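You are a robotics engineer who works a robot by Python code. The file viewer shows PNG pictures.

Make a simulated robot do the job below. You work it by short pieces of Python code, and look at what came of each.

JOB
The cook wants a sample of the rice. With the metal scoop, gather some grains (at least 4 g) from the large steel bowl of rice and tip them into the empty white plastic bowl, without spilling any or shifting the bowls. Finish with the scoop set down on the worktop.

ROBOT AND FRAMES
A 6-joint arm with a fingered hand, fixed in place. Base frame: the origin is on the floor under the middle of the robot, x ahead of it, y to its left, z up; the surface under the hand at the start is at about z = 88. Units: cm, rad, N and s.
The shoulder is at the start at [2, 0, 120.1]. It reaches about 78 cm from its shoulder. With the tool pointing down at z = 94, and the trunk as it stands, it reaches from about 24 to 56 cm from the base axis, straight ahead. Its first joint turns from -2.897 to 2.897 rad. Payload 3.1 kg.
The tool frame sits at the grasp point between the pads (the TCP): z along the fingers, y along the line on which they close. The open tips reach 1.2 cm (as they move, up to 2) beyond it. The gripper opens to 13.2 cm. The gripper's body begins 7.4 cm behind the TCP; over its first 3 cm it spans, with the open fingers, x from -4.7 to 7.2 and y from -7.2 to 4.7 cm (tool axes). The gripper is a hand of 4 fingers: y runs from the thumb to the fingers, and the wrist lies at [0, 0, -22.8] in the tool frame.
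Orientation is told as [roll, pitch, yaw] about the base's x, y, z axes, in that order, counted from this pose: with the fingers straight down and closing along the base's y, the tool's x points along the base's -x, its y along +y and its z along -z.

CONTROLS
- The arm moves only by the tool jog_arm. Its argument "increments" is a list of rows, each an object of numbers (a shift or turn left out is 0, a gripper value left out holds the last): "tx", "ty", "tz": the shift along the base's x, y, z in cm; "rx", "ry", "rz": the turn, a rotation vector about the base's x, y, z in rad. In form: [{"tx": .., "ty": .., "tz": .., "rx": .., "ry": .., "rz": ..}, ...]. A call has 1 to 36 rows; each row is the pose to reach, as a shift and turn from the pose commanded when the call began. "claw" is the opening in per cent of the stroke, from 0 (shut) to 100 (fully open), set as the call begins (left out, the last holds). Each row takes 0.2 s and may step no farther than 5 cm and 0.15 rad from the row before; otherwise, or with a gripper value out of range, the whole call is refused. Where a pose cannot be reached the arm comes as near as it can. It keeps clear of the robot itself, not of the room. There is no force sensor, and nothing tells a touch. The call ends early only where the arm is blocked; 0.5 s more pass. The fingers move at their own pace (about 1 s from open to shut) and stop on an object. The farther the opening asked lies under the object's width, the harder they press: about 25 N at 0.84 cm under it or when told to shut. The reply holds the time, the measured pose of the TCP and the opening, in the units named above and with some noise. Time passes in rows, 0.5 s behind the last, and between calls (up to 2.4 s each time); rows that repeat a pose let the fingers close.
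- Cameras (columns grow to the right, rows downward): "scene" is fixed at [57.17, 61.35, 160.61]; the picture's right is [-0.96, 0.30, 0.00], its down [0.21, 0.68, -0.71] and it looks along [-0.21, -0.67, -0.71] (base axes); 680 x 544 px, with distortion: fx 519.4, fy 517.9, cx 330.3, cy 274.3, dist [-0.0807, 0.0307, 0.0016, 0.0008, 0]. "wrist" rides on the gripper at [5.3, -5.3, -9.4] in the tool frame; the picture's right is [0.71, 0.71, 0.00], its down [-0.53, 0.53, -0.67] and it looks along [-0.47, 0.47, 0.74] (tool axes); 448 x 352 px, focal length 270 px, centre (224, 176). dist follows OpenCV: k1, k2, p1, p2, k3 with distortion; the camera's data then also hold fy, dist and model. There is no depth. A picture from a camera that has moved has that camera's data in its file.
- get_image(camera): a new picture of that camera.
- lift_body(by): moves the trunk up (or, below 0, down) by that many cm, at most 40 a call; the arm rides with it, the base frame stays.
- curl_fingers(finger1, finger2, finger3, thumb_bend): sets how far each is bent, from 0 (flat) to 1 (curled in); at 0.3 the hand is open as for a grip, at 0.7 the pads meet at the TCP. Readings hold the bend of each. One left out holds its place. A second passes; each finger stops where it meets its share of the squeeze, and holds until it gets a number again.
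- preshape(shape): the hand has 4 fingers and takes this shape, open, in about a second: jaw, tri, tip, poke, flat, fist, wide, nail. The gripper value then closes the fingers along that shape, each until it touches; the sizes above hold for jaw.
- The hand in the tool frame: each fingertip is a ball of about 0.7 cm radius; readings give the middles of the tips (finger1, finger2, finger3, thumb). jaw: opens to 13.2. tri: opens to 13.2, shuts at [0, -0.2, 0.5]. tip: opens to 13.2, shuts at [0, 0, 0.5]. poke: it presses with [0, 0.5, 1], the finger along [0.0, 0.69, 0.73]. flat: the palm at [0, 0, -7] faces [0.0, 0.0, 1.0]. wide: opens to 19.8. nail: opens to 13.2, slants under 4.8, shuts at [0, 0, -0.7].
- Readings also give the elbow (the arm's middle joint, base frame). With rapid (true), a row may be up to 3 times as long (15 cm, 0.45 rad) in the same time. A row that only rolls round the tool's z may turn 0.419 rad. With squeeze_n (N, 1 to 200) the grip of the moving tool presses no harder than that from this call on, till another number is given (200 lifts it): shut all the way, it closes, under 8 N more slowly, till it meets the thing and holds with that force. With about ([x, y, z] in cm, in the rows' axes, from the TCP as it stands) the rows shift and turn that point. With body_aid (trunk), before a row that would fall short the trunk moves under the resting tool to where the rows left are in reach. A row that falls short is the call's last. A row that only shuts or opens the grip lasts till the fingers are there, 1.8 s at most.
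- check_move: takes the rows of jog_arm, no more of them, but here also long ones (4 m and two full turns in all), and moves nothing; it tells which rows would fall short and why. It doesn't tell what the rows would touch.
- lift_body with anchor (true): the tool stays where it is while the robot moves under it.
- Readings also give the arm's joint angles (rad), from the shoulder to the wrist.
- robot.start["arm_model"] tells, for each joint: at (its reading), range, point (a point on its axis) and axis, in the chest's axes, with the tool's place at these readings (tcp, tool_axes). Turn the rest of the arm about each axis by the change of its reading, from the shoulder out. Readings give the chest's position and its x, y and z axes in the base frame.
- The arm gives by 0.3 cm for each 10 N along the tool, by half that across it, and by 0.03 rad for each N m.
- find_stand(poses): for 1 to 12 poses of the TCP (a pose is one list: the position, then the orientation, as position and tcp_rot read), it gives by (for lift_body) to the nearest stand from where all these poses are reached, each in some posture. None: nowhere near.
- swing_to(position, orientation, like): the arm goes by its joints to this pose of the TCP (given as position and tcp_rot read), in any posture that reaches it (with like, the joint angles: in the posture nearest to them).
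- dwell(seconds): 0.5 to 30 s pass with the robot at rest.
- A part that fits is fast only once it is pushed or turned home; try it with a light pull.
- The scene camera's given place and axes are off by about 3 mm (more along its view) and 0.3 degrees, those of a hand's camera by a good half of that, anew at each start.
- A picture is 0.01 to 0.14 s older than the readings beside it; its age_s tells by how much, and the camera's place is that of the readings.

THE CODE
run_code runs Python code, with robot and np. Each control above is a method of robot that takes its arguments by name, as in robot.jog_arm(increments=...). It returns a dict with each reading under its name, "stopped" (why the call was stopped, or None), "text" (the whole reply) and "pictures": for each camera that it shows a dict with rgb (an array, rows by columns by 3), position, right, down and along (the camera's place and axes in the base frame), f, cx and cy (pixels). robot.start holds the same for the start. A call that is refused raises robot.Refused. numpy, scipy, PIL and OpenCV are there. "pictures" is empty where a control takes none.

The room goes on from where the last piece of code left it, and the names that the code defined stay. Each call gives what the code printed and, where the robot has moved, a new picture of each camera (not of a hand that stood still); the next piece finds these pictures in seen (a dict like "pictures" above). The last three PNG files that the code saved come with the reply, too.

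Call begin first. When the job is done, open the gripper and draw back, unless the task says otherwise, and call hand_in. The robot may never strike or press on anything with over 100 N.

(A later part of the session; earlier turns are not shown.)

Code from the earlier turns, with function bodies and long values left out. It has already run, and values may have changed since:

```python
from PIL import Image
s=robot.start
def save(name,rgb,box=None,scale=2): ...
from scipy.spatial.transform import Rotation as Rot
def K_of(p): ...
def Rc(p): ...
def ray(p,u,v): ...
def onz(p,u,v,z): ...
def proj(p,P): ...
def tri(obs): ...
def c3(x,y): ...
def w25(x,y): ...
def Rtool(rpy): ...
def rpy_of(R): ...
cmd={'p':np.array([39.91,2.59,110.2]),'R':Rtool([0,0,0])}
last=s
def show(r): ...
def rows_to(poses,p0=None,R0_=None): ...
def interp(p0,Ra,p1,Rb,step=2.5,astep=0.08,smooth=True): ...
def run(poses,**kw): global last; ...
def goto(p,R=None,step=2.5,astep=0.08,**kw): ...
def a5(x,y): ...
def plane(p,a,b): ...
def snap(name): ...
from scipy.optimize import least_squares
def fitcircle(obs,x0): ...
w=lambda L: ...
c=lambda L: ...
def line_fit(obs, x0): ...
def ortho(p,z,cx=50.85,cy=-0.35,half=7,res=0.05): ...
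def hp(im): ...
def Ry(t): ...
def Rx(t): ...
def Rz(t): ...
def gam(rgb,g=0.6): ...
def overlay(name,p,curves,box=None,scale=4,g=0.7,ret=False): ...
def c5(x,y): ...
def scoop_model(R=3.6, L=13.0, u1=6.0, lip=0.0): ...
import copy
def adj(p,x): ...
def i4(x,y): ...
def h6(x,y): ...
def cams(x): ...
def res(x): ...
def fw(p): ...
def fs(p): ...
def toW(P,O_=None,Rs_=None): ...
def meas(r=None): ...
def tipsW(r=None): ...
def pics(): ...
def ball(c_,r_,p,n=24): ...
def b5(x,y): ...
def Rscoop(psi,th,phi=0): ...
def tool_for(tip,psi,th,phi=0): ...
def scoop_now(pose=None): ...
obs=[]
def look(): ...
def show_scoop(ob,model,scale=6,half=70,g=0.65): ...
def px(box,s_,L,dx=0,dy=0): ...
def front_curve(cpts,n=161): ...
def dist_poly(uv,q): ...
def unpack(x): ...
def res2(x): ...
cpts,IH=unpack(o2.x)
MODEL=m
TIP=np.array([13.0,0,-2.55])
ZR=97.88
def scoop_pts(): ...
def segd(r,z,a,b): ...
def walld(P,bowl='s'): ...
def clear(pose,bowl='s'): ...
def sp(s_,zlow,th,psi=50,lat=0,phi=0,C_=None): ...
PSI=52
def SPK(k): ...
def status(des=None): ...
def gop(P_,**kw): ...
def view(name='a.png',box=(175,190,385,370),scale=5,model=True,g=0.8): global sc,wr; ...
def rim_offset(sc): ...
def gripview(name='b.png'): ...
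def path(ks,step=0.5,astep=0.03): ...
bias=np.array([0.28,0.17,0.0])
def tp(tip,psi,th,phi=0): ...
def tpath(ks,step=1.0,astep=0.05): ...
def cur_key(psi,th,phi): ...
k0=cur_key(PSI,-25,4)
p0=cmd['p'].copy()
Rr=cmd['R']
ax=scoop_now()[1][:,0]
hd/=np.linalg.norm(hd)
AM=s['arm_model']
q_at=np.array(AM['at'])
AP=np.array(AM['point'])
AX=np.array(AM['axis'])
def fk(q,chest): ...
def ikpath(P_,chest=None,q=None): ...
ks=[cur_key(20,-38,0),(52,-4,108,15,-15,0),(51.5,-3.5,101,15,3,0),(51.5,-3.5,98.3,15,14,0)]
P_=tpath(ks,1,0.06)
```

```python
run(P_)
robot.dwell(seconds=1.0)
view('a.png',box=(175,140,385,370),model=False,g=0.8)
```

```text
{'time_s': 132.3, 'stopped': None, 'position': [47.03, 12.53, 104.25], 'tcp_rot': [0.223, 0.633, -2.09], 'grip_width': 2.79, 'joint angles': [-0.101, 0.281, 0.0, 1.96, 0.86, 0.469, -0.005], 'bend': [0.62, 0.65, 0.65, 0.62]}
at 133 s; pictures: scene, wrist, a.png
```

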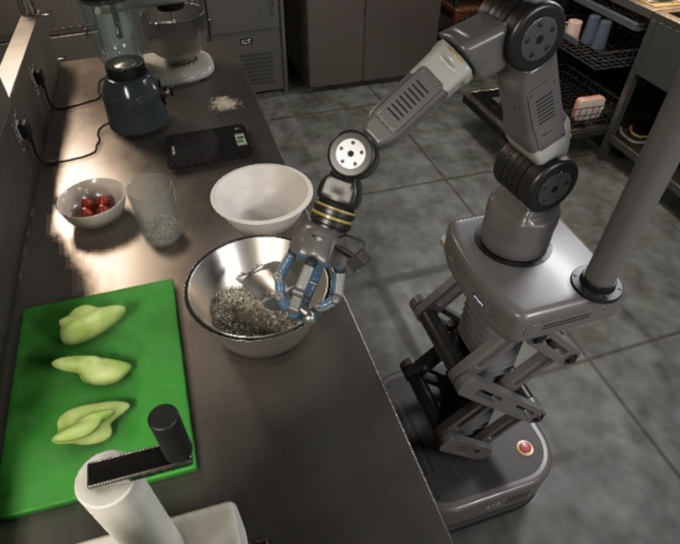

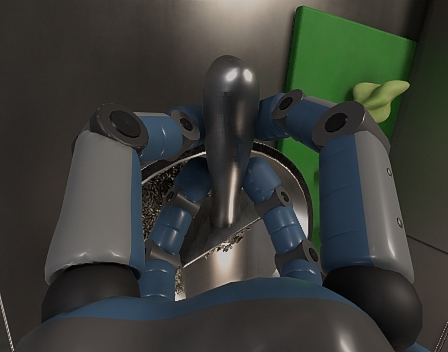

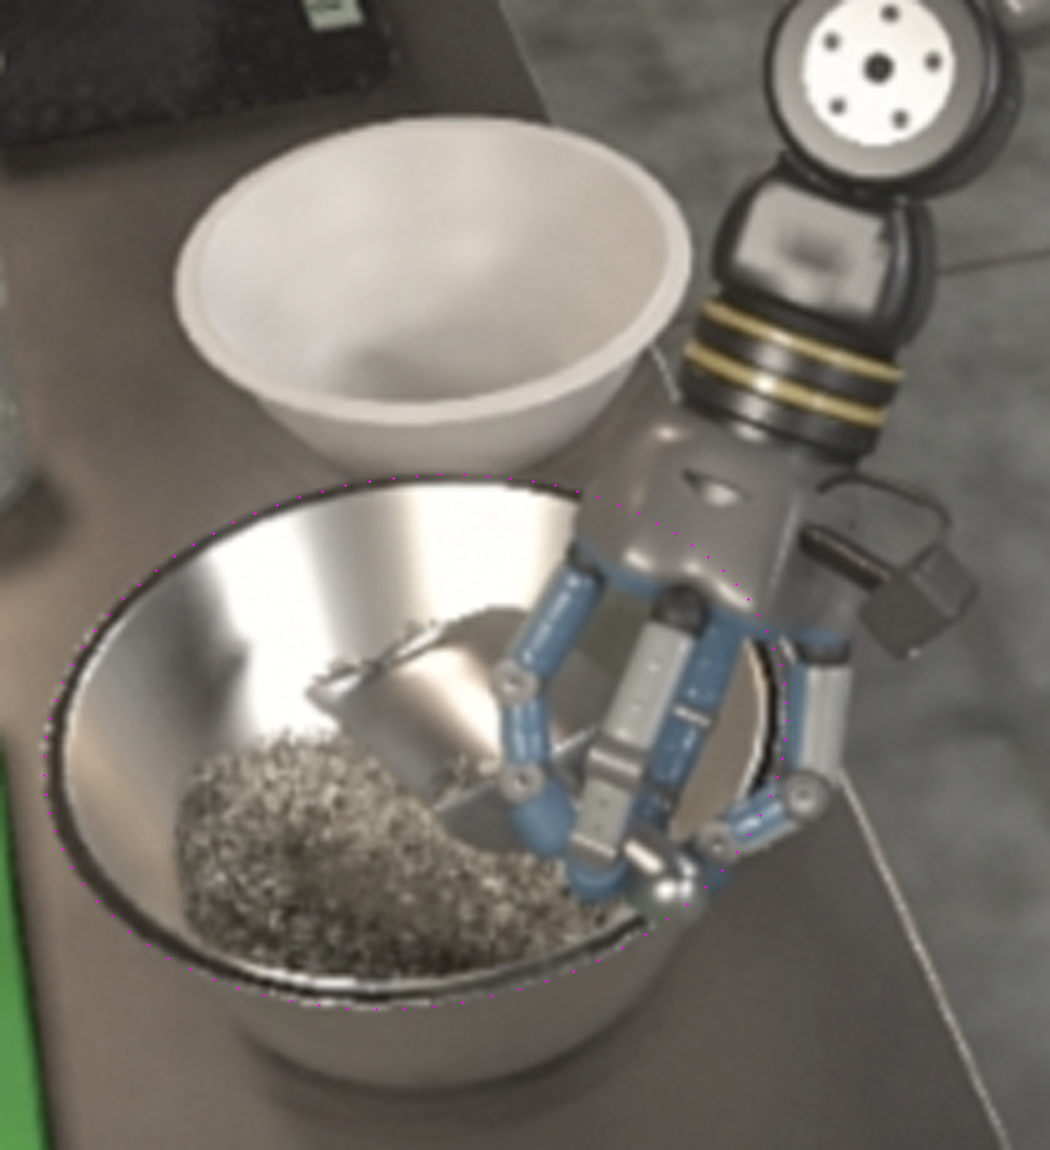

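```python
def mins(P_,b): 
    cs=[clear(q,b) for q in P_];return {a:float(min(c_[a] for c_ in cs)) for a in ('front','back','hand')}
k0=cur_key(15,14,0)
for psi2 in (15,5):
  for dz in (0,-6):
    ks=[k0,(51,-4,103,15,-6,0),(49,-12,103.3,psi2,-6,0),(45.5,-27,103,psi2,-6,0),(45.3,-28,99.5,psi2,8,0),(45.2,-28,95.5,psi2,22,0),(45,-27.6,92.5,psi2,36,0),(45,-27.6,92,psi2,55,0)]
    P_=tpath(ks,1.5,0.08);Q=ikpath(P_,np.array(last['chest position'])+[0,0,dz])
    print(psi2,dz,len(P_),'min',Q.min(0),'max',Q.max(0),'step',np.abs(np.diff(Q,axis=0)).max(0),mins(P_,'s'),mins(P_,'w'))
```

```text
15 0 39 min [-0.32  0.12  1.05 -0.21  0.25 -0.66  0.  ] max [0.86 0.93 2.2  0.98 1.77 0.98 0.  ] step [0.05 0.08 0.12 0.28 0.09 0.26 0.  ] {'front': 4.01, 'back': 2.92, 'hand': 2.8} {'front': 3.57, 'back': 1.68, 'hand': 5.81}
15 -6 39 min [-0.32  0.01  0.95 -0.12  0.47 -0.42  0.  ] max [0.86 0.87 2.09 1.01 1.86 0.89 0.  ] step [0.05 0.08 0.13 0.17 0.08 0.14 0.  ] {'front': 4.01, 'back': 2.92, 'hand': 2.8} {'front': 3.57, 'back': 1.68, 'hand': 5.81}
5 0 39 min [-0.32  0.19  1.27 -0.24  0.26 -0.43  0.  ] max [0.86 0.82 2.12 1.06 1.58 1.02 0.  ] step [0.05 0.06 0.09 0.28 0.08 0.26 0.  ] {'front': 4.01, 'back': 2.89, 'hand': 2.78} {'front': 3.57, 'back': 1.64, 'hand': 5.84}
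5 -6 39 min [-0.32  0.08  1.18 -0.14  0.47 -0.25  0.  ] max [0.86 0.74 2.01 1.06 1.66 0.92 0.  ] step [0.05 0.06 0.09 0.17 0.08 0.14 0.  ] {'front': 4.01, 'back': 2.89, 'hand': 2.78} {'front': 3.57, 'back': 1.64, 'hand': 5.84}
at 133 s; pictures: none, as the robot has not moved
```

```python
run(tpath([k0,(51,-3.5,103,15,-6,0)],1.0,0.06))
r=robot.lift_body(by=-6,anchor=True);last=r;show(r);print(r['chest position'],np.array(r['position'])-cmd['p'])
def smooth(ks,n):
    ks=np.array(ks,float);d=np.r_[0,np.cumsum(np.linalg.norm(np.diff(ks[:,:3],axis=0),axis=1)+0.25*np.linalg.norm(np.diff(ks[:,3:],axis=0),axis=1))]
    t=(0.5-0.5*np.cos(np.pi*np.arange(1,n+1)/n))*d[-1]
    K_=np.array([np.interp(t,d,ks[:,j]) for j in range(6)]).T
    return [tp(k[:3],*k[3:]) for k in K_]
P_=smooth([(51,-3.5,103,15,-6,0),(45.4,-27.5,103,10,-6,0)],24)
print(mins(P_,'s'),mins(P_,'w'),np.abs(np.diff(ikpath(P_),axis=0)).max(0))
run(P_)
view('a.png',box=(175,110,385,340),model=False,g=0.8)
```

```text
{'time_s': 135.1, 'stopped': None, 'position': [46.33, 13.52, 102.87], 'tcp_rot': [0.476, 0.367, -1.964], 'grip_width': 2.78, 'joint angles': [-0.326, 0.267, 0.0, 1.997, -0.22, 0.293, 1.0], 'bend': [0.62, 0.65, 0.65, 0.62]}
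{'time_s': 137.0, 'stopped': None, 'position': [46.21, 13.56, 102.87], 'tcp_rot': [0.476, 0.367, -1.966], 'grip_width': 2.81, 'joint angles': [-0.325, 0.169, 0.0, 1.89, -0.131, 0.496, 0.906], 'bend': [0.62, 0.65, 0.65, 0.62]}
[0.11, 0.05, 105.05] [-0.29 -0.12  0.05]
{'front': 3.79, 'back': 2.84, 'hand': 2.75} {'front': 5.87, 'back': 5.22, 'hand': 7.68} [0.05 0.02 0.02 0.05 0.01 0.08 0.  ]
{'time_s': 143.1, 'stopped': None, 'position': [42.04, -10.18, 102.76], 'tcp_rot': [0.477, 0.37, -2.049], 'grip_width': 2.81, 'joint angles': [0.41, 0.051, 0.0, 2.042, 0.546, 0.592, -0.227], 'bend': [0.62, 0.65, 0.65, 0.62]}
at 143 s; pictures: scene, wrist, a.png
```

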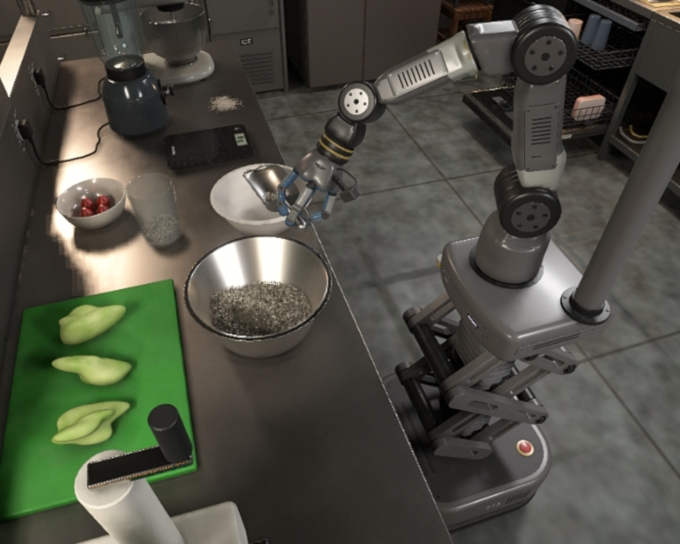

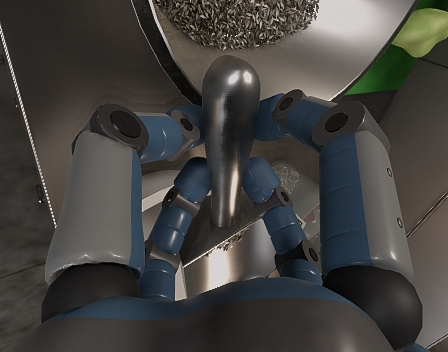

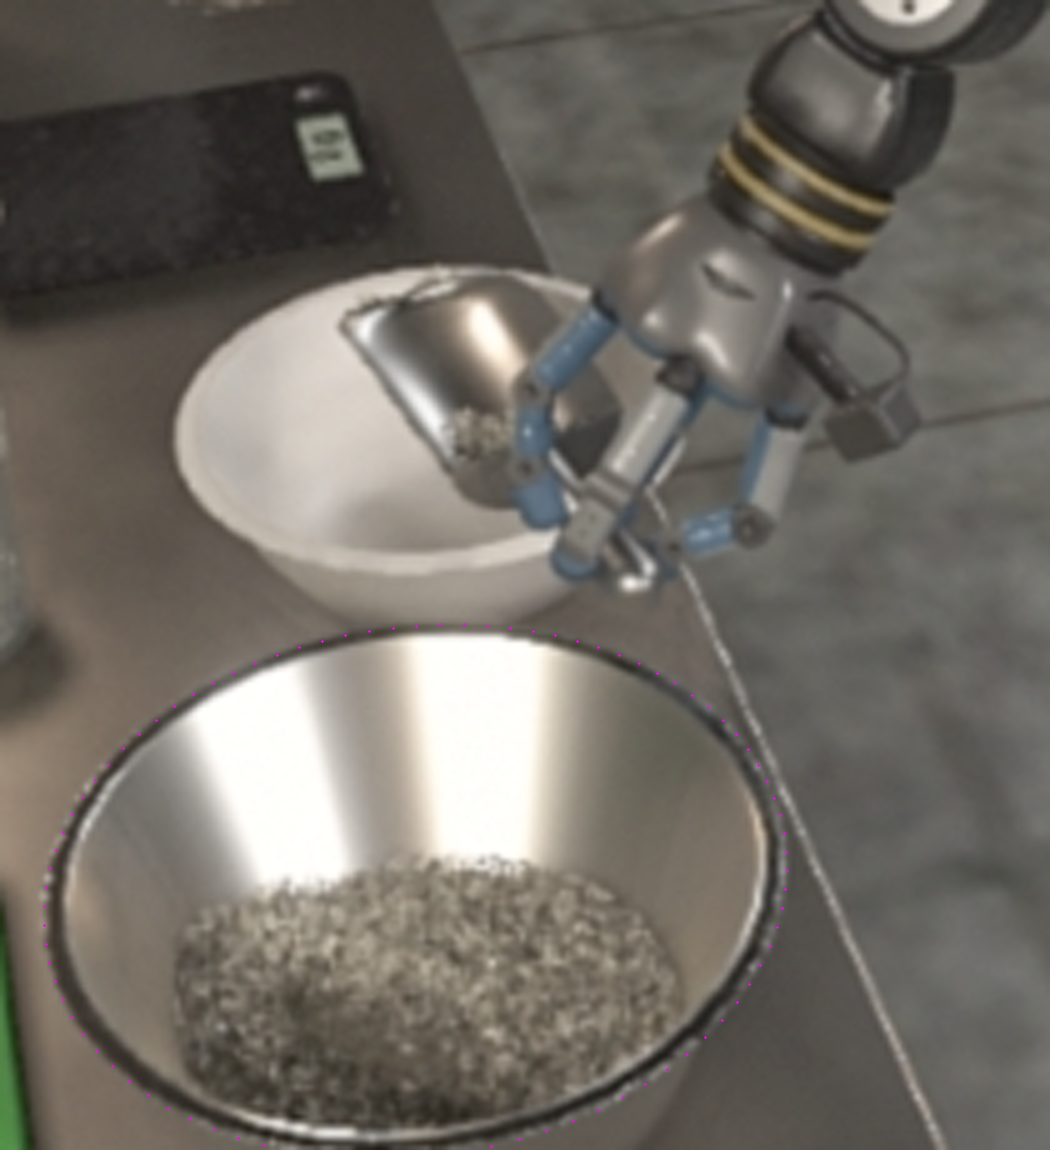

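```python
ks=[(45.4,-27.5,103,10,-6,0),(45.3,-28,99.8,8,8,0),(45.2,-28.3,96,5,22,0),(45,-28,92.8,2,36,0),(45,-27.8,92,0,55,0)]
P_=tpath(ks,1.0,0.045);Q=ikpath(P_)
print(len(P_),Q.min(0),Q.max(0),mins(P_,'s'),mins(P_,'w'))
ks2=[ks[-1],(45,-28,92.3,-5,78,0)]
P2=tpath(ks2,1.0,0.05);Q2=ikpath(P_+P2)[len(P_):]
print(len(P2),Q2.min(0),Q2.max(0),mins(P2,'s'),mins(P2,'w'))
run(P_)
robot.dwell(seconds=1.0)
view('a.png',box=(175,80,385,270),model=False,g=0.9)
```

```text
26 [ 0.41  0.07  1.27  0.57  0.62 -0.25  0.  ] [0.86 0.69 2.02 1.1  1.57 0.   0.  ] {'front': 11.23, 'back': 4.18, 'hand': 3.01} {'front': 3.57, 'back': 2.09, 'hand': 6.03}
9 [0.87 0.72 0.84 1.12 1.6  0.04 0.  ] [0.98 1.01 1.23 1.37 1.82 0.35 0.  ] {'front': 12.8, 'back': 9.05, 'hand': 10.16} {'front': 3.61, 'back': 4.71, 'hand': 8.62}
{'time_s': 148.9, 'stopped': None, 'position': [44.85, -19.16, 107.38], 'tcp_rot': [-0.719, 0.97, -3.054], 'grip_width': 2.81, 'joint angles': [0.869, 0.689, 0.0, 1.265, 1.091, 1.578, -0.007], 'bend': [0.62, 0.65, 0.65, 0.62]}
at 151 s; pictures: scene, wrist, a.png
```

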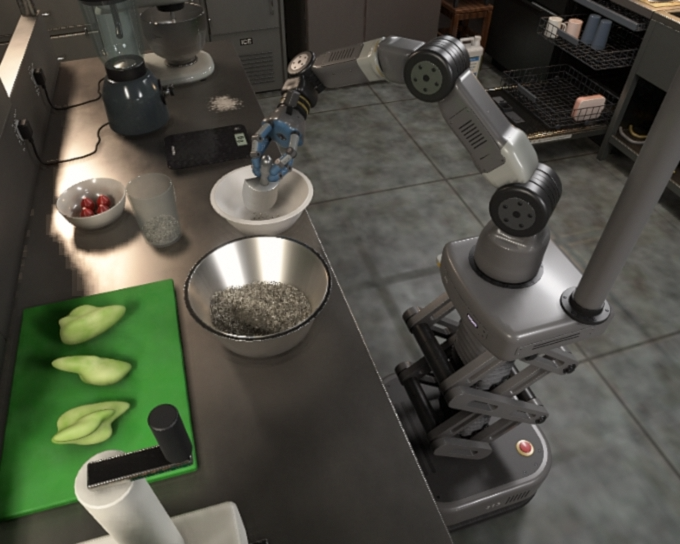

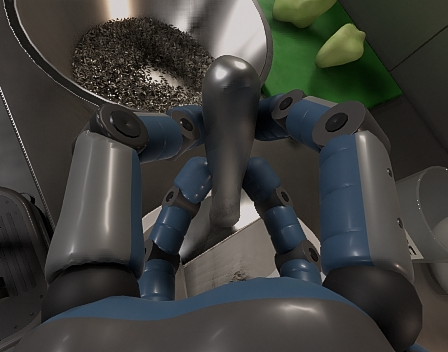

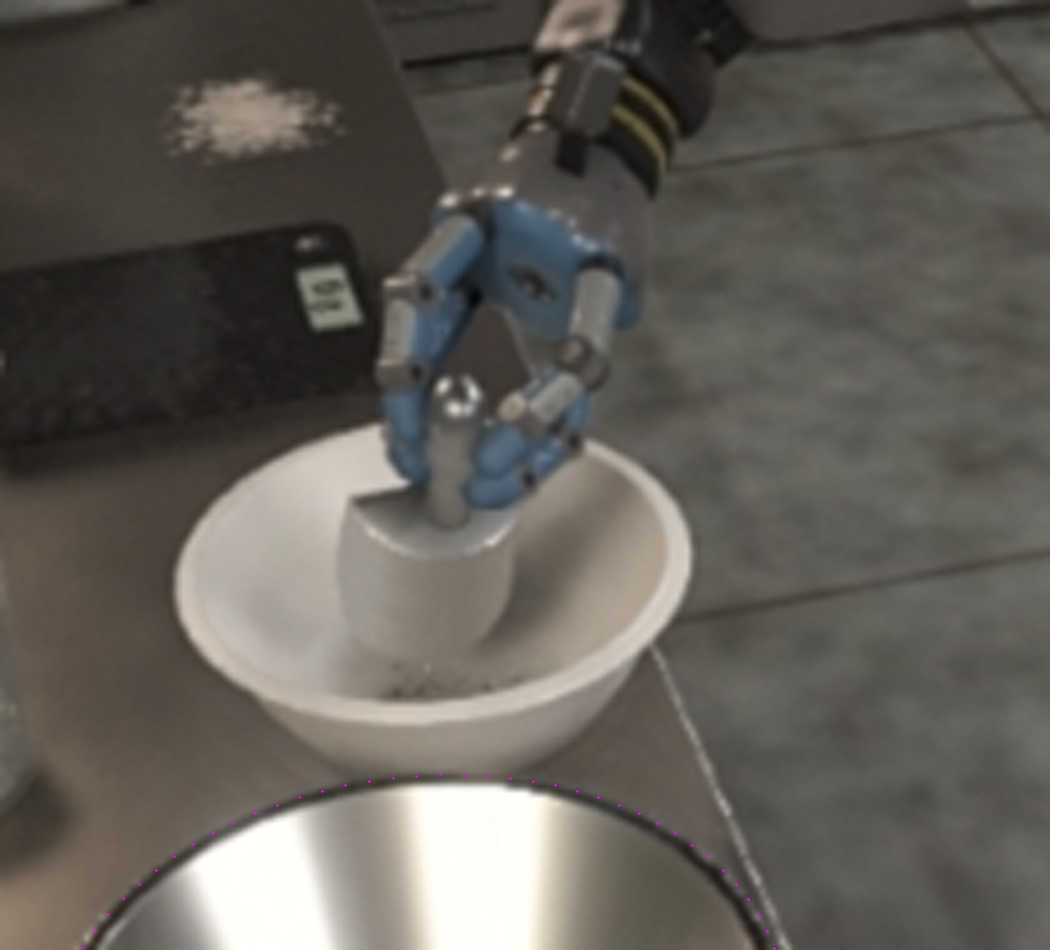

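```python
run(P2)
robot.dwell(seconds=1.0)
sc,wr=pics();save('b.png',gam(wr['rgb'],0.7),(150,180,310,320),5)
p0=cmd['p'].copy();Rr=cmd['R']
run([(p0+np.array([0,0.9 if i%2 else -0.9,0]),Rr) for i in range(6)]+[(p0,Rr)]*3)
view('a.png',box=(175,80,385,270),model=False,g=0.9)
save('c.png',gam(wr['rgb'],0.7),(150,180,310,320),5)
```

```text
{'time_s': 153.0, 'stopped': None, 'position': [44.87, -26.21, 109.94], 'tcp_rot': [-1.389, 0.885, 2.591], 'grip_width': 2.83, 'joint angles': [0.995, 1.018, 0.0, 0.827, 1.374, 1.829, 0.363], 'bend': [0.62, 0.65, 0.65, 0.62]}
{'time_s': 157.3, 'stopped': None, 'position': [45.1, -26.09, 109.94], 'tcp_rot': [-1.392, 0.883, 2.59], 'grip_width': 2.83, 'joint angles': [0.99, 1.011, 0.0, 0.841, 1.374, 1.822, 0.356], 'bend': [0.62, 0.65, 0.65, 0.62]}
at 157 s; pictures: scene, wrist, b.png, a.png, c.png
```

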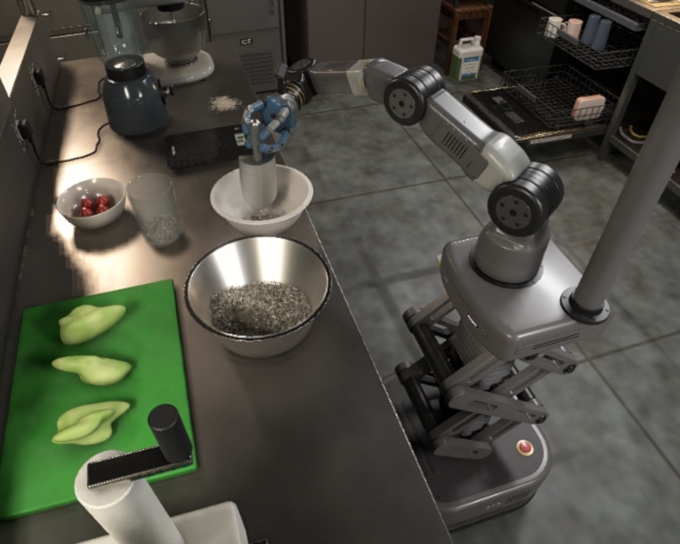

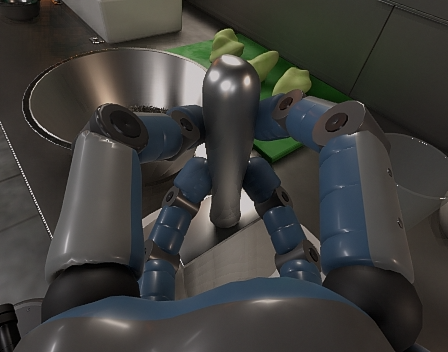

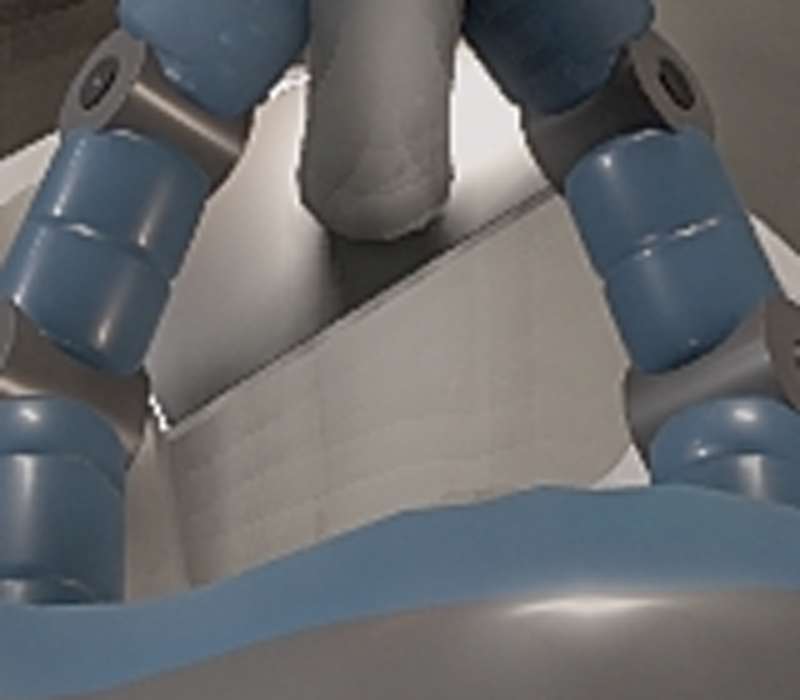

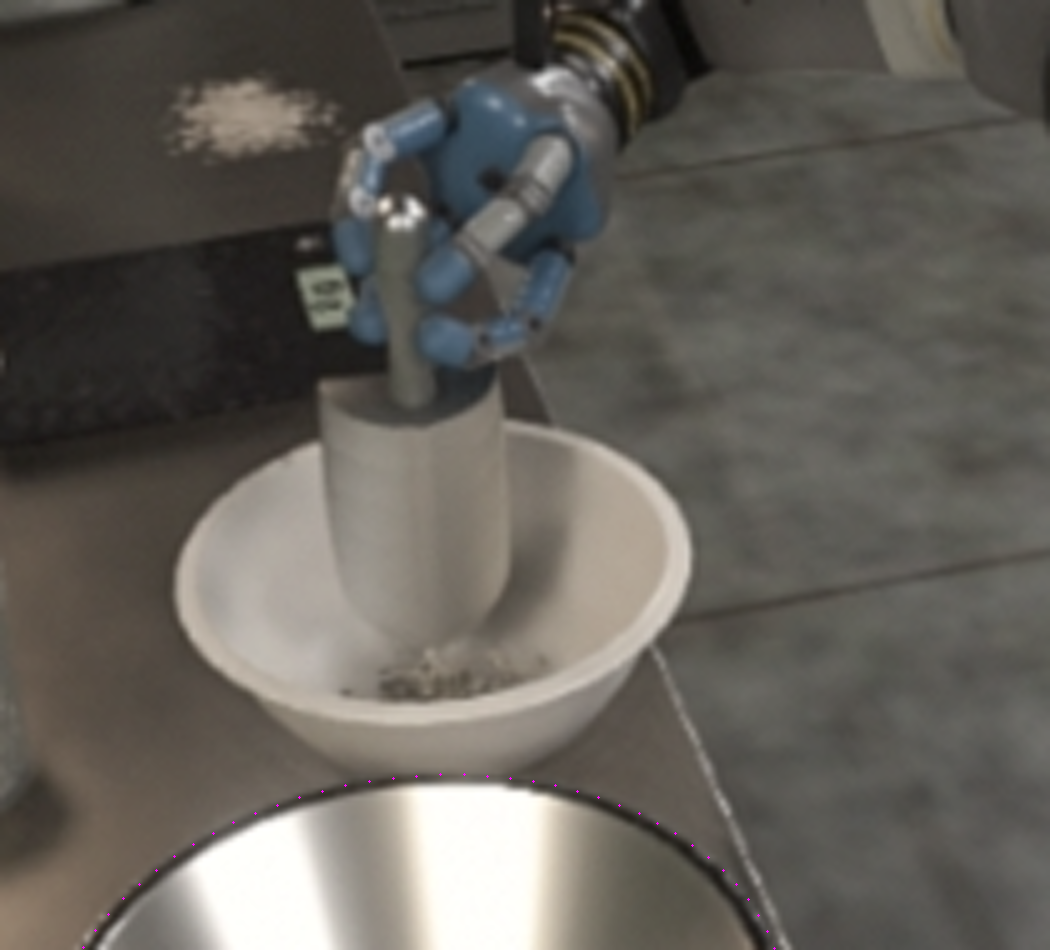

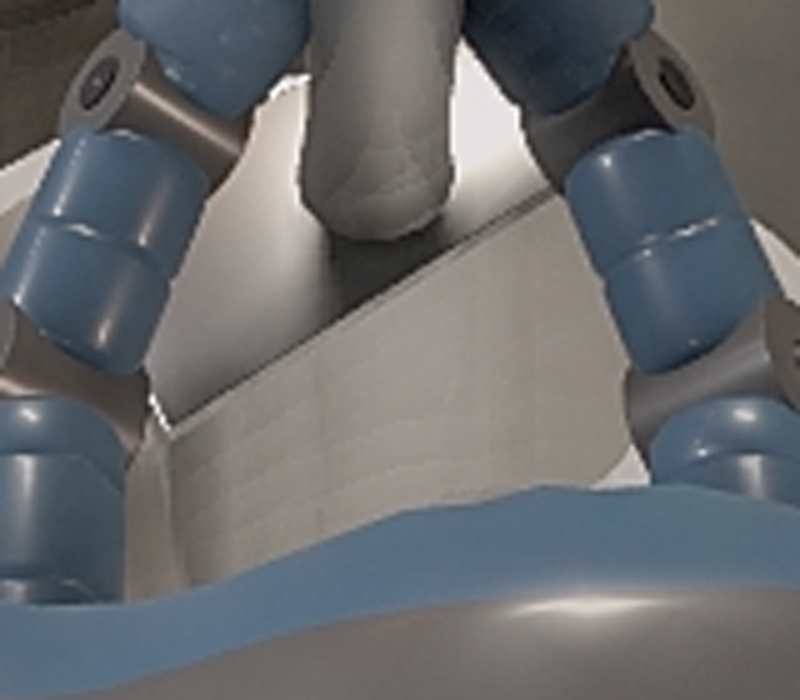

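```python
ks=[(45,-28,92.3,-5,78,0),(45,-28,95,0,55,0),(45.2,-28,100,5,25,0),(45.4,-28,106,10,-8,0)]
P_=tpath(ks,1.5,0.07);print(len(P_),mins(P_,'s'),mins(P_,'w'))
run(P_)
view('a.png',box=(195,120,355,260),scale=7,model=False,g=0.9)
```

```text
23 {'front': 11.83, 'back': 6.23, 'hand': 5.15} {'front': 4.34, 'back': 6.16, 'hand': 9.25}
{'time_s': 163.2, 'stopped': None, 'position': [42.1, -10.7, 105.35], 'tcp_rot': [0.501, 0.338, -2.046], 'grip_width': 2.83, 'joint angles': [0.407, 0.012, 0.0, 1.993, 0.447, 0.642, -0.136], 'bend': [0.62, 0.65, 0.65, 0.62]}
at 163 s; pictures: scene, wrist, a.png
```

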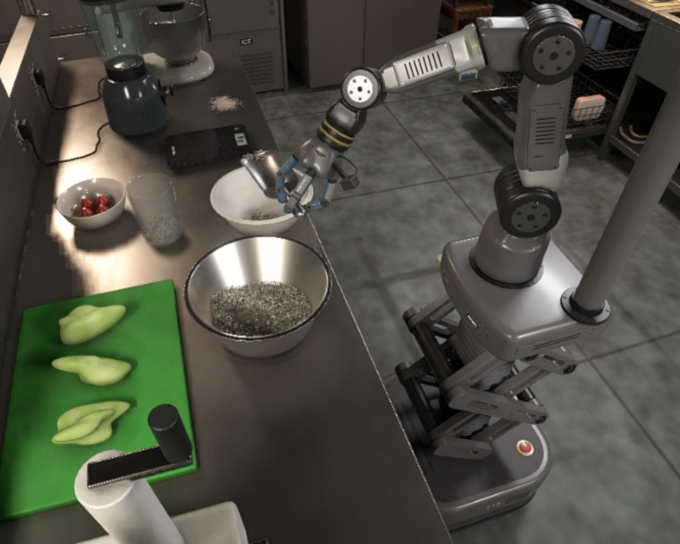

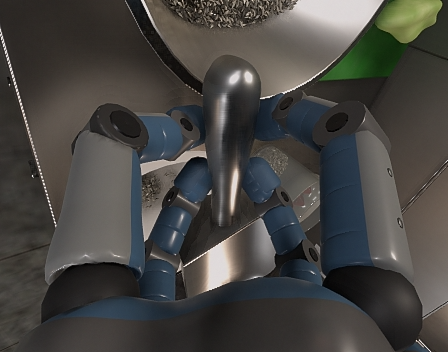

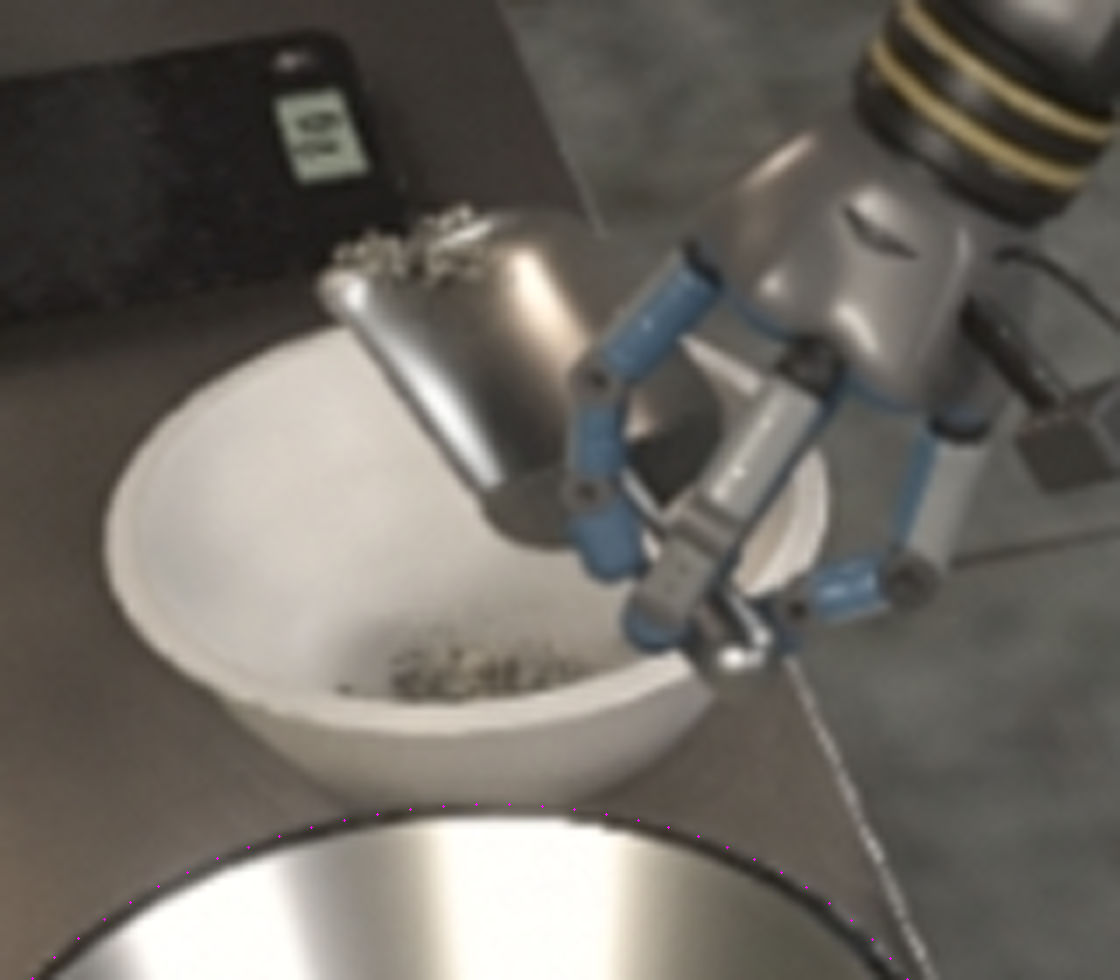

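```python
BC=np.array([51.10,-0.49]);PSI=18
rimc=np.array([[BC[0]+12.4*np.cos(t),BC[1]+12.4*np.sin(t),ZR] for t in np.linspace(0,2*np.pi,90)])
P_=smooth([(45.4,-28,106,10,-8,0),(51,-2,105,18,-8,4)],22);print(mins(P_,'s'),np.abs(np.diff(ikpath(P_),axis=0)).max(0))
run(P_)
ke=(-0.8,91.5,49)
O_,R_=scoop_now(SPK(ke));tipe=toW(TIP,O_,R_)
P_=tpath([(51,-2,105,18,-8,4),(51.2,-1,99,18,25,4),(*tipe,PSI,49,4)],1.2,0.07);print(len(P_),mins(P_,'s'),np.abs(np.diff(ikpath(P_),axis=0)).max(0))
run(P_);status(SPK(ke))
view('a.png');ref_wr=wr
```

```text
{'front': 6.16, 'back': 4.39, 'hand': 4.41} [0.06 0.02 0.03 0.05 0.01 0.08 0.  ]
{'time_s': 168.2, 'stopped': None, 'position': [45.56, 14.78, 104.37], 'tcp_rot': [0.446, 0.303, -1.928], 'grip_width': 2.82, 'joint angles': [-0.367, 0.176, 0.0, 1.803, -0.14, 0.639, 0.883], 'bend': [0.62, 0.65, 0.65, 0.62]}
16 {'front': 5.39, 'back': 3.0, 'hand': 5.14} [0.04 0.04 0.02 0.12 0.05 0.09 0.  ]
{'time_s': 171.9, 'stopped': None, 'position': [47.94, 9.97, 106.01], 'tcp_rot': [-0.563, 0.908, -2.563], 'grip_width': 2.82, 'joint angles': [0.215, 0.464, 0.0, 1.614, 1.121, 1.237, -0.009], 'bend': [0.62, 0.65, 0.65, 0.62]}
tip [51.26  0.22 91.65] s -0.63 pitch 48.9 {'low': 91.61, 'front': 5.76, 'back': 3.26, 'hand': 5.27}
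err [ 0.07 -0.14  0.09] [-0.04 -0.19  0.03]
at 172 s; pictures: scene, wrist, a.png
```

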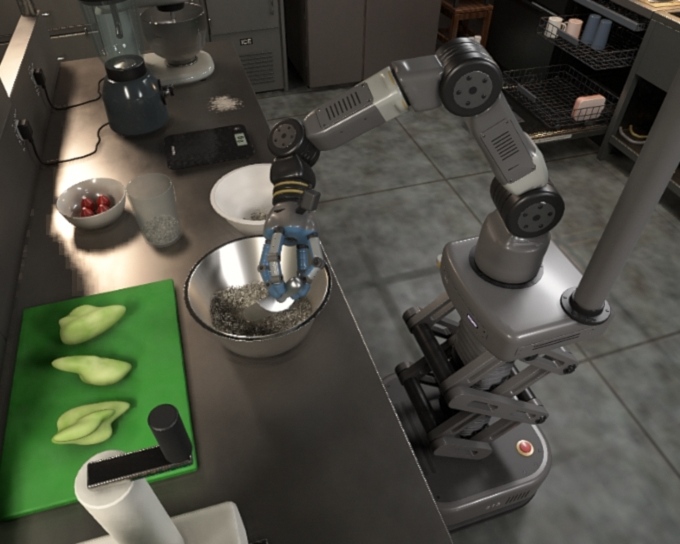

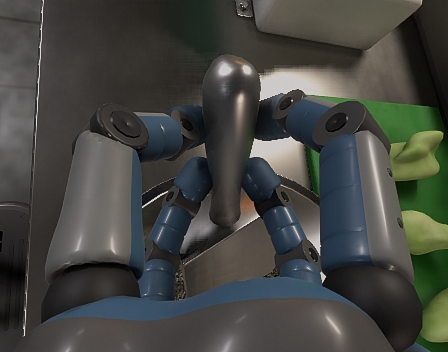

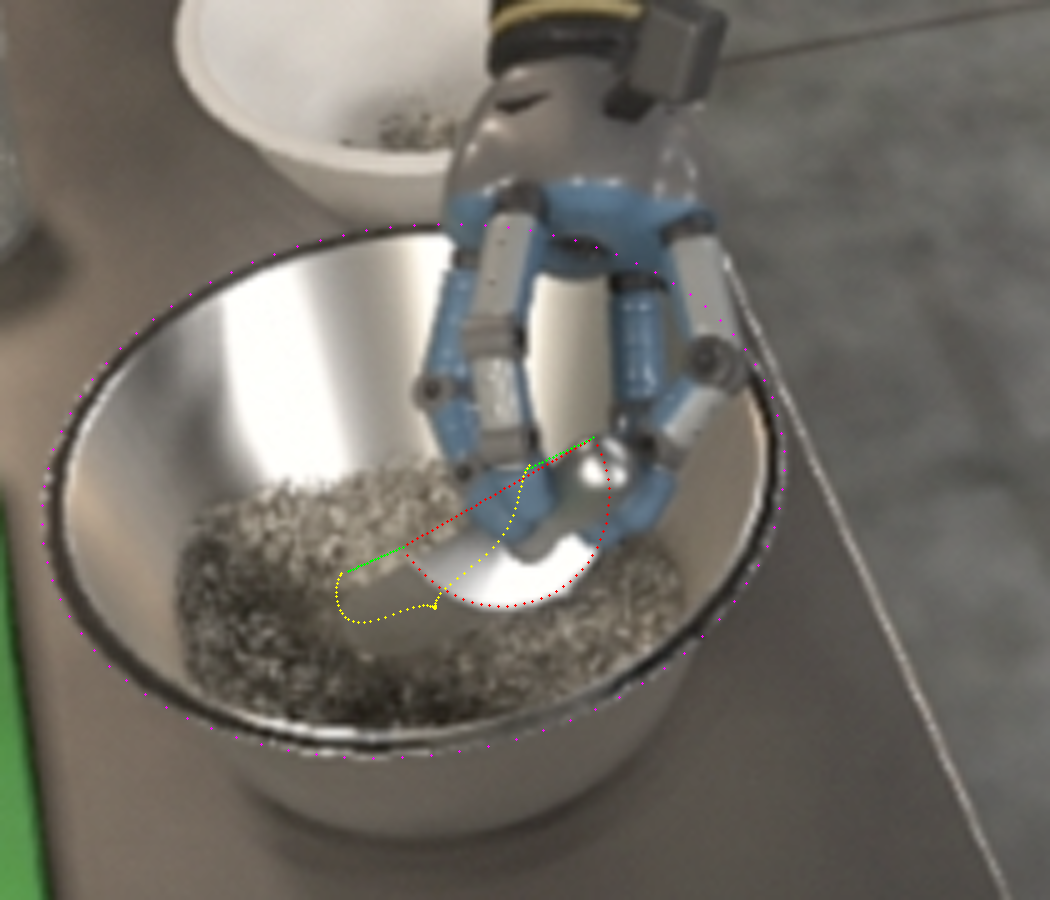

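```python
wr_new=wr;ref_wr=obs[2][1];gripview('c.png')
obs_old=obs;obs=[]
goto(cmd['p']+[0,0,9],step=1.5)
goto(*tp([54,-3,104],60,30,0));look()
goto(*tp([54,-3,108],65,0,-10));look()
for n,ob in zip('ab',obs): Image.fromarray(show_scoop(ob,MODEL,7,70)).save(n+'.png')
```

```text
{'time_s': 174.3, 'stopped': None, 'position': [47.75, 10.11, 114.84], 'tcp_rot': [-0.565, 0.906, -2.564], 'grip_width': 2.83, 'joint angles': [0.211, 0.386, 0.0, 1.398, 1.047, 1.372, 0.267], 'bend': [0.62, 0.65, 0.65, 0.62]}
{'time_s': 177.6, 'stopped': None, 'position': [41.45, 3.79, 114.27], 'tcp_rot': [-0.069, 0.813, -1.498], 'grip_width': 2.81, 'joint angles': [0.288, 0.529, 0.0, 1.059, 0.756, 1.885, -0.276], 'bend': [0.62, 0.65, 0.66, 0.62]}
{'time_s': 180.2, 'stopped': None, 'position': [37.92, 4.16, 109.67], 'tcp_rot': [0.564, 0.554, -1.047], 'grip_width': 2.84, 'joint angles': [0.342, 0.08, 0.0, 1.841, 0.805, 1.312, -0.955], 'bend': [0.62, 0.65, 0.66, 0.62]}
(201, 156, 341, 296)
(215, 157, 355, 297)
at 180 s; pictures: scene, wrist, c.png, a.png, b.png
```

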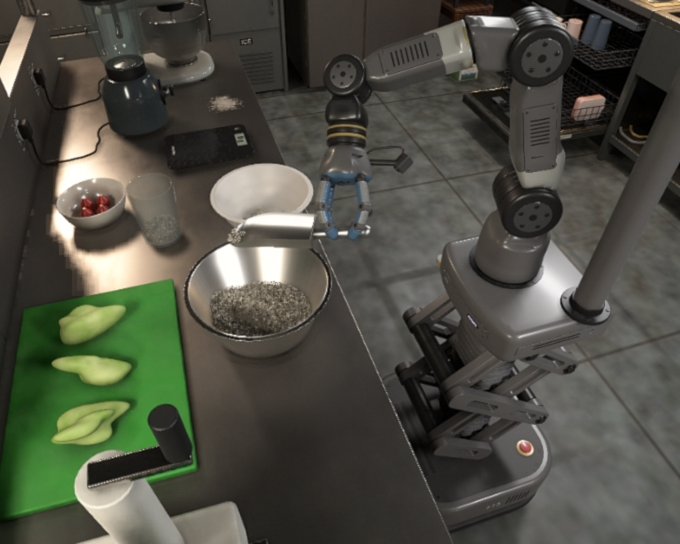

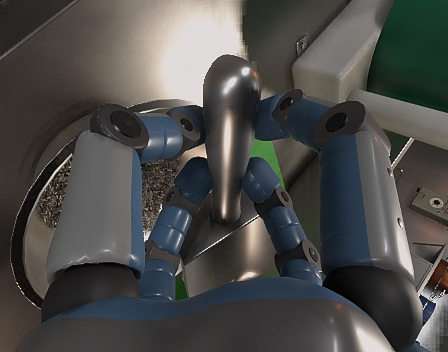

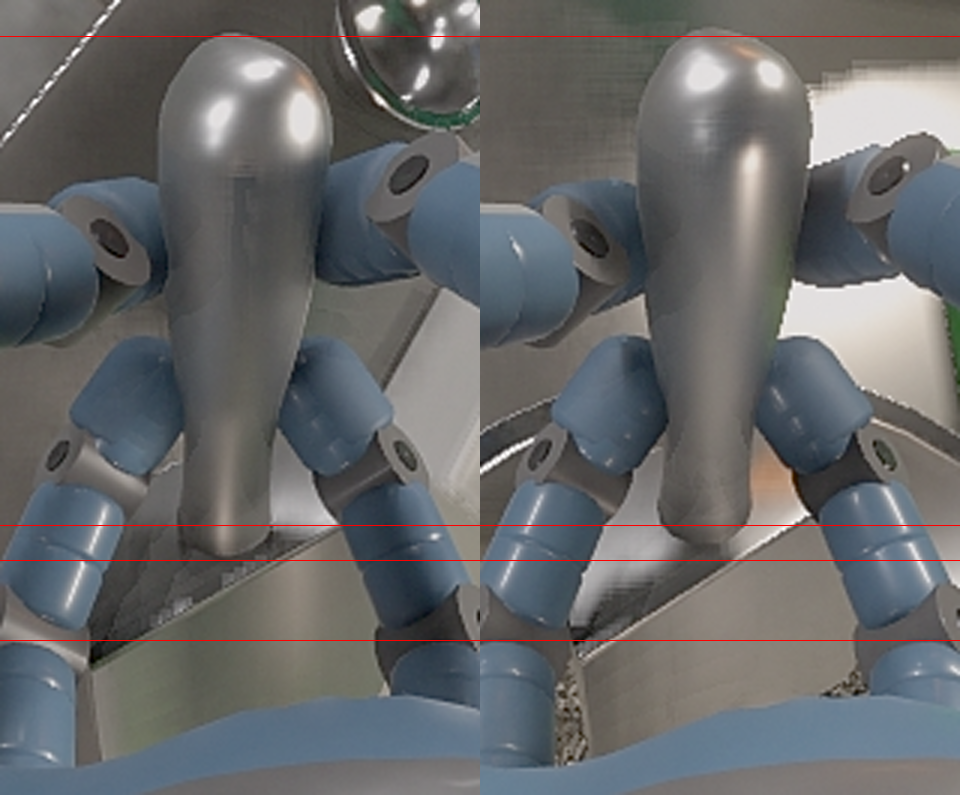

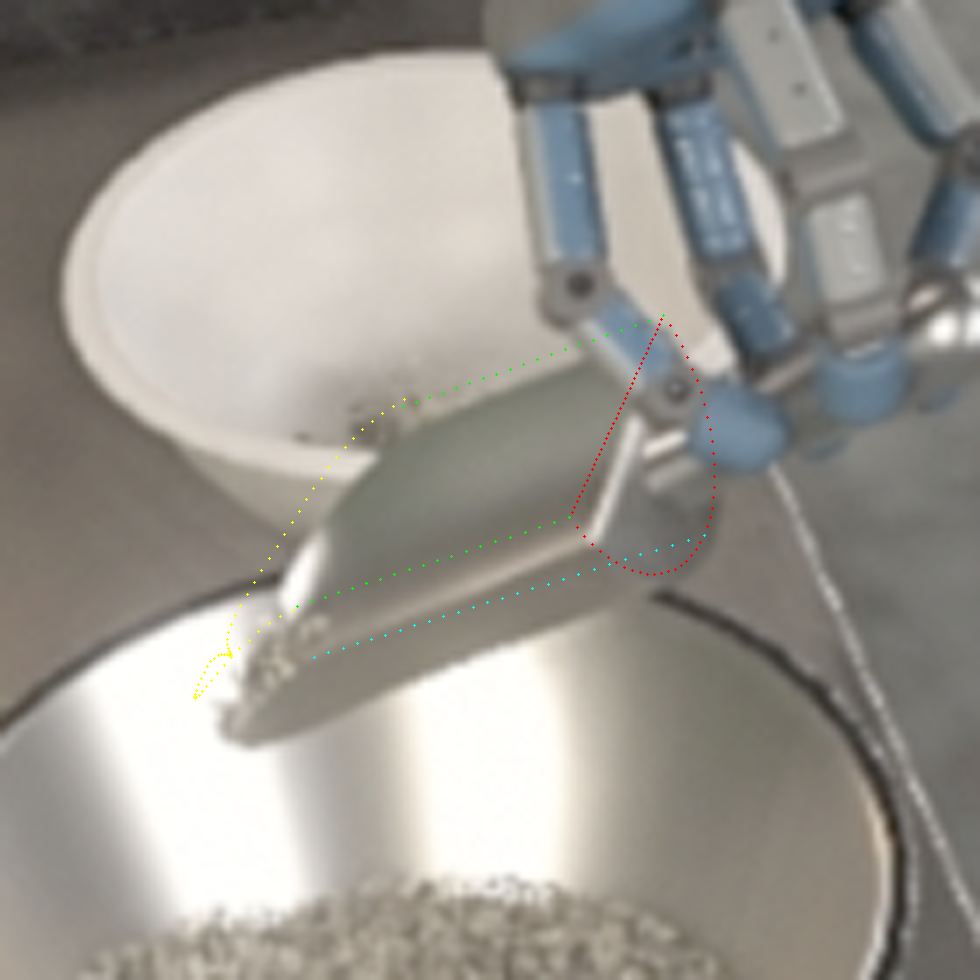

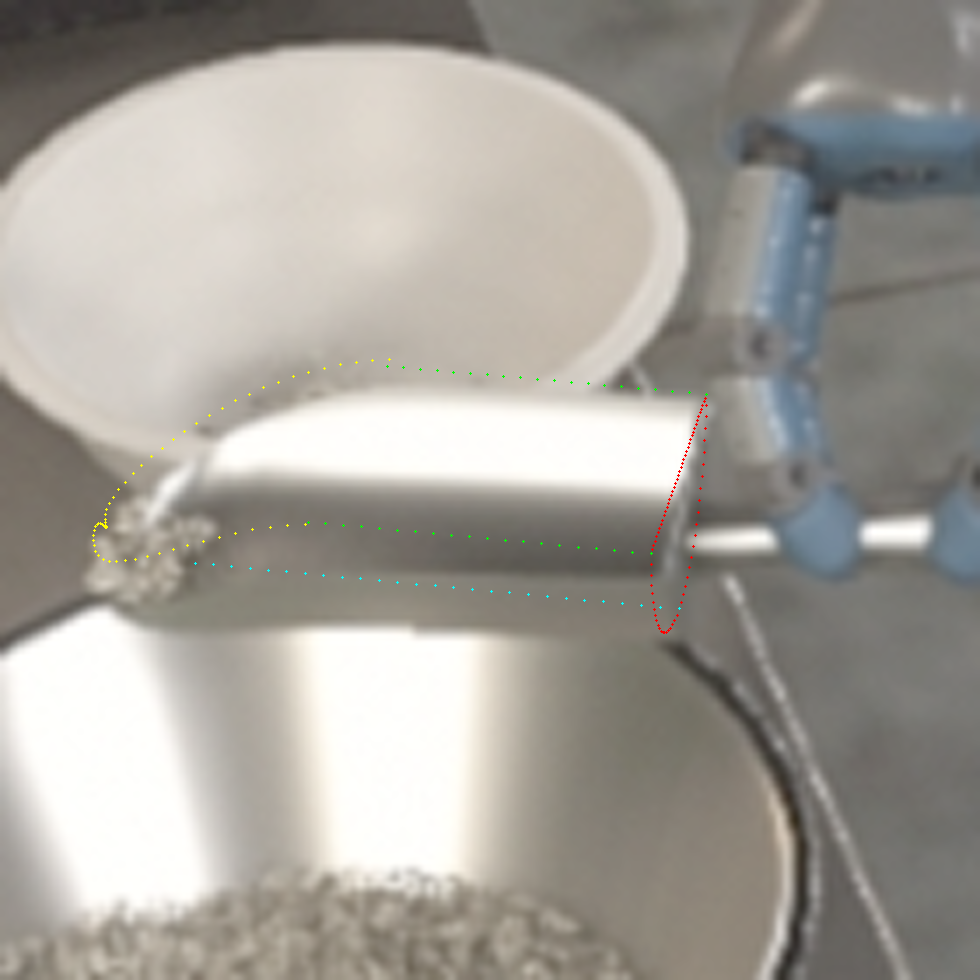

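```python
FULL=np.r_[[[0,-3.55,0]],front_curve(cpts),[[0,3.55,0]]]
IH1=copy.deepcopy(IH)
def cam_in_tool(wr,pose):
    p,R=pose;q=dict(wr);q['position']=R.T@(np.array(wr['position'])-p)
    for k in ('right','down','along'): q[k]=R.T@np.array(wr[k])
    return q
WT=cam_in_tool(obs_old[2][1],obs_old[2][2])
WF=np.array([[0,-3.55,0],[0,1.5,0],[-8.6,0,-0.1],[0,0,-0.45]])
def wfeat(ih): return proj(WT,ih['p']+WF@ih['R'].T)
print((wfeat(IH1)-[150,45])*3)
def refit(curves,corners,dw,base):
    def mk(x): return {'p':base['p']+base['R']@x[:3],'R':base['R']@Rot.from_rotvec(x[3:]).as_matrix()}
    def f(x):
        ih=mk(x);out=[]
        def W(i,P):
            p,R=obs[i][2];return proj(obs[i][0],toW(P,p+R@ih['p'],R@ih['R']))
        for i,L in curves:
            uv=W(i,FULL);out+=[dist_poly(uv,q) for q in L]
        for i,sg,q in corners: out+=list(W(i,[[0,3.55*sg,0]])[0]-q)
        d=(wfeat(ih)-wfeat(IH1))*3
        out+=list((d[[0,2,3]]-dw).ravel()/3)
        out+=list(x[:3]/0.5)+list(x[3:]/0.1)
        return np.array(out)
    o=least_squares(f,np.zeros(6),loss='soft_l1');print(o.x[:3],np.degrees(o.x[3:]),np.round(o.fun,1));return mk(o.x)
IH=refit([(0,px((201,156),7,[(590,362),(450,412),(400,618),(375,460),(325,530),(280,595),(222,728)])),(1,px((215,157),7,[(400,389),(600,395),(300,568),(600,577),(280,408),(215,442),(160,490)]))],
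  [(0,1,px((201,156),7,[(593,541)])[0]),(1,-1,px((215,157),7,[(714,400)])[0]),(1,1,px((215,157),7,[(668,578)])[0])],np.array([[7,-7],[-3,-4],[0,-12]]),IH1)
print('tip shift in scoop axes',IH1['R'].T@((IH['p']+IH['R']@TIP)-(IH1['p']+IH1['R']@TIP)))
for n,ob in zip('ab',obs): Image.fromarray(show_scoop(ob,MODEL,7,70)).save(n+'.png')
ref_wr=wr_new;wr=obs[1][1];gripview('c.png')
```

```text
[[ 81.26 661.46]
 [325.47 525.91]
 [271.19  61.45]
 [246.01 545.88]]
[-0.12  0.17 -0.25] [-2.8   2.77  2.36] [ 1.4  0.4  0.7  0.9  0.9  0.4  0.3  0.3  0.   0.3  0.2  0.5  0.6  0.2 -0.7 -0.8 -1.4 -0.1 -0.9 -0.2  0.3 -0.3 -0.1  0.1 -0.4 -1.7 -0.2  0.3 -0.5
 -0.5  0.5  0.4]
tip shift in scoop axes [-0.27  0.56 -0.88]
(203, 159, 343, 299)
(216, 160, 356, 300)
at 180 s; pictures: a.png, b.png, c.png
```

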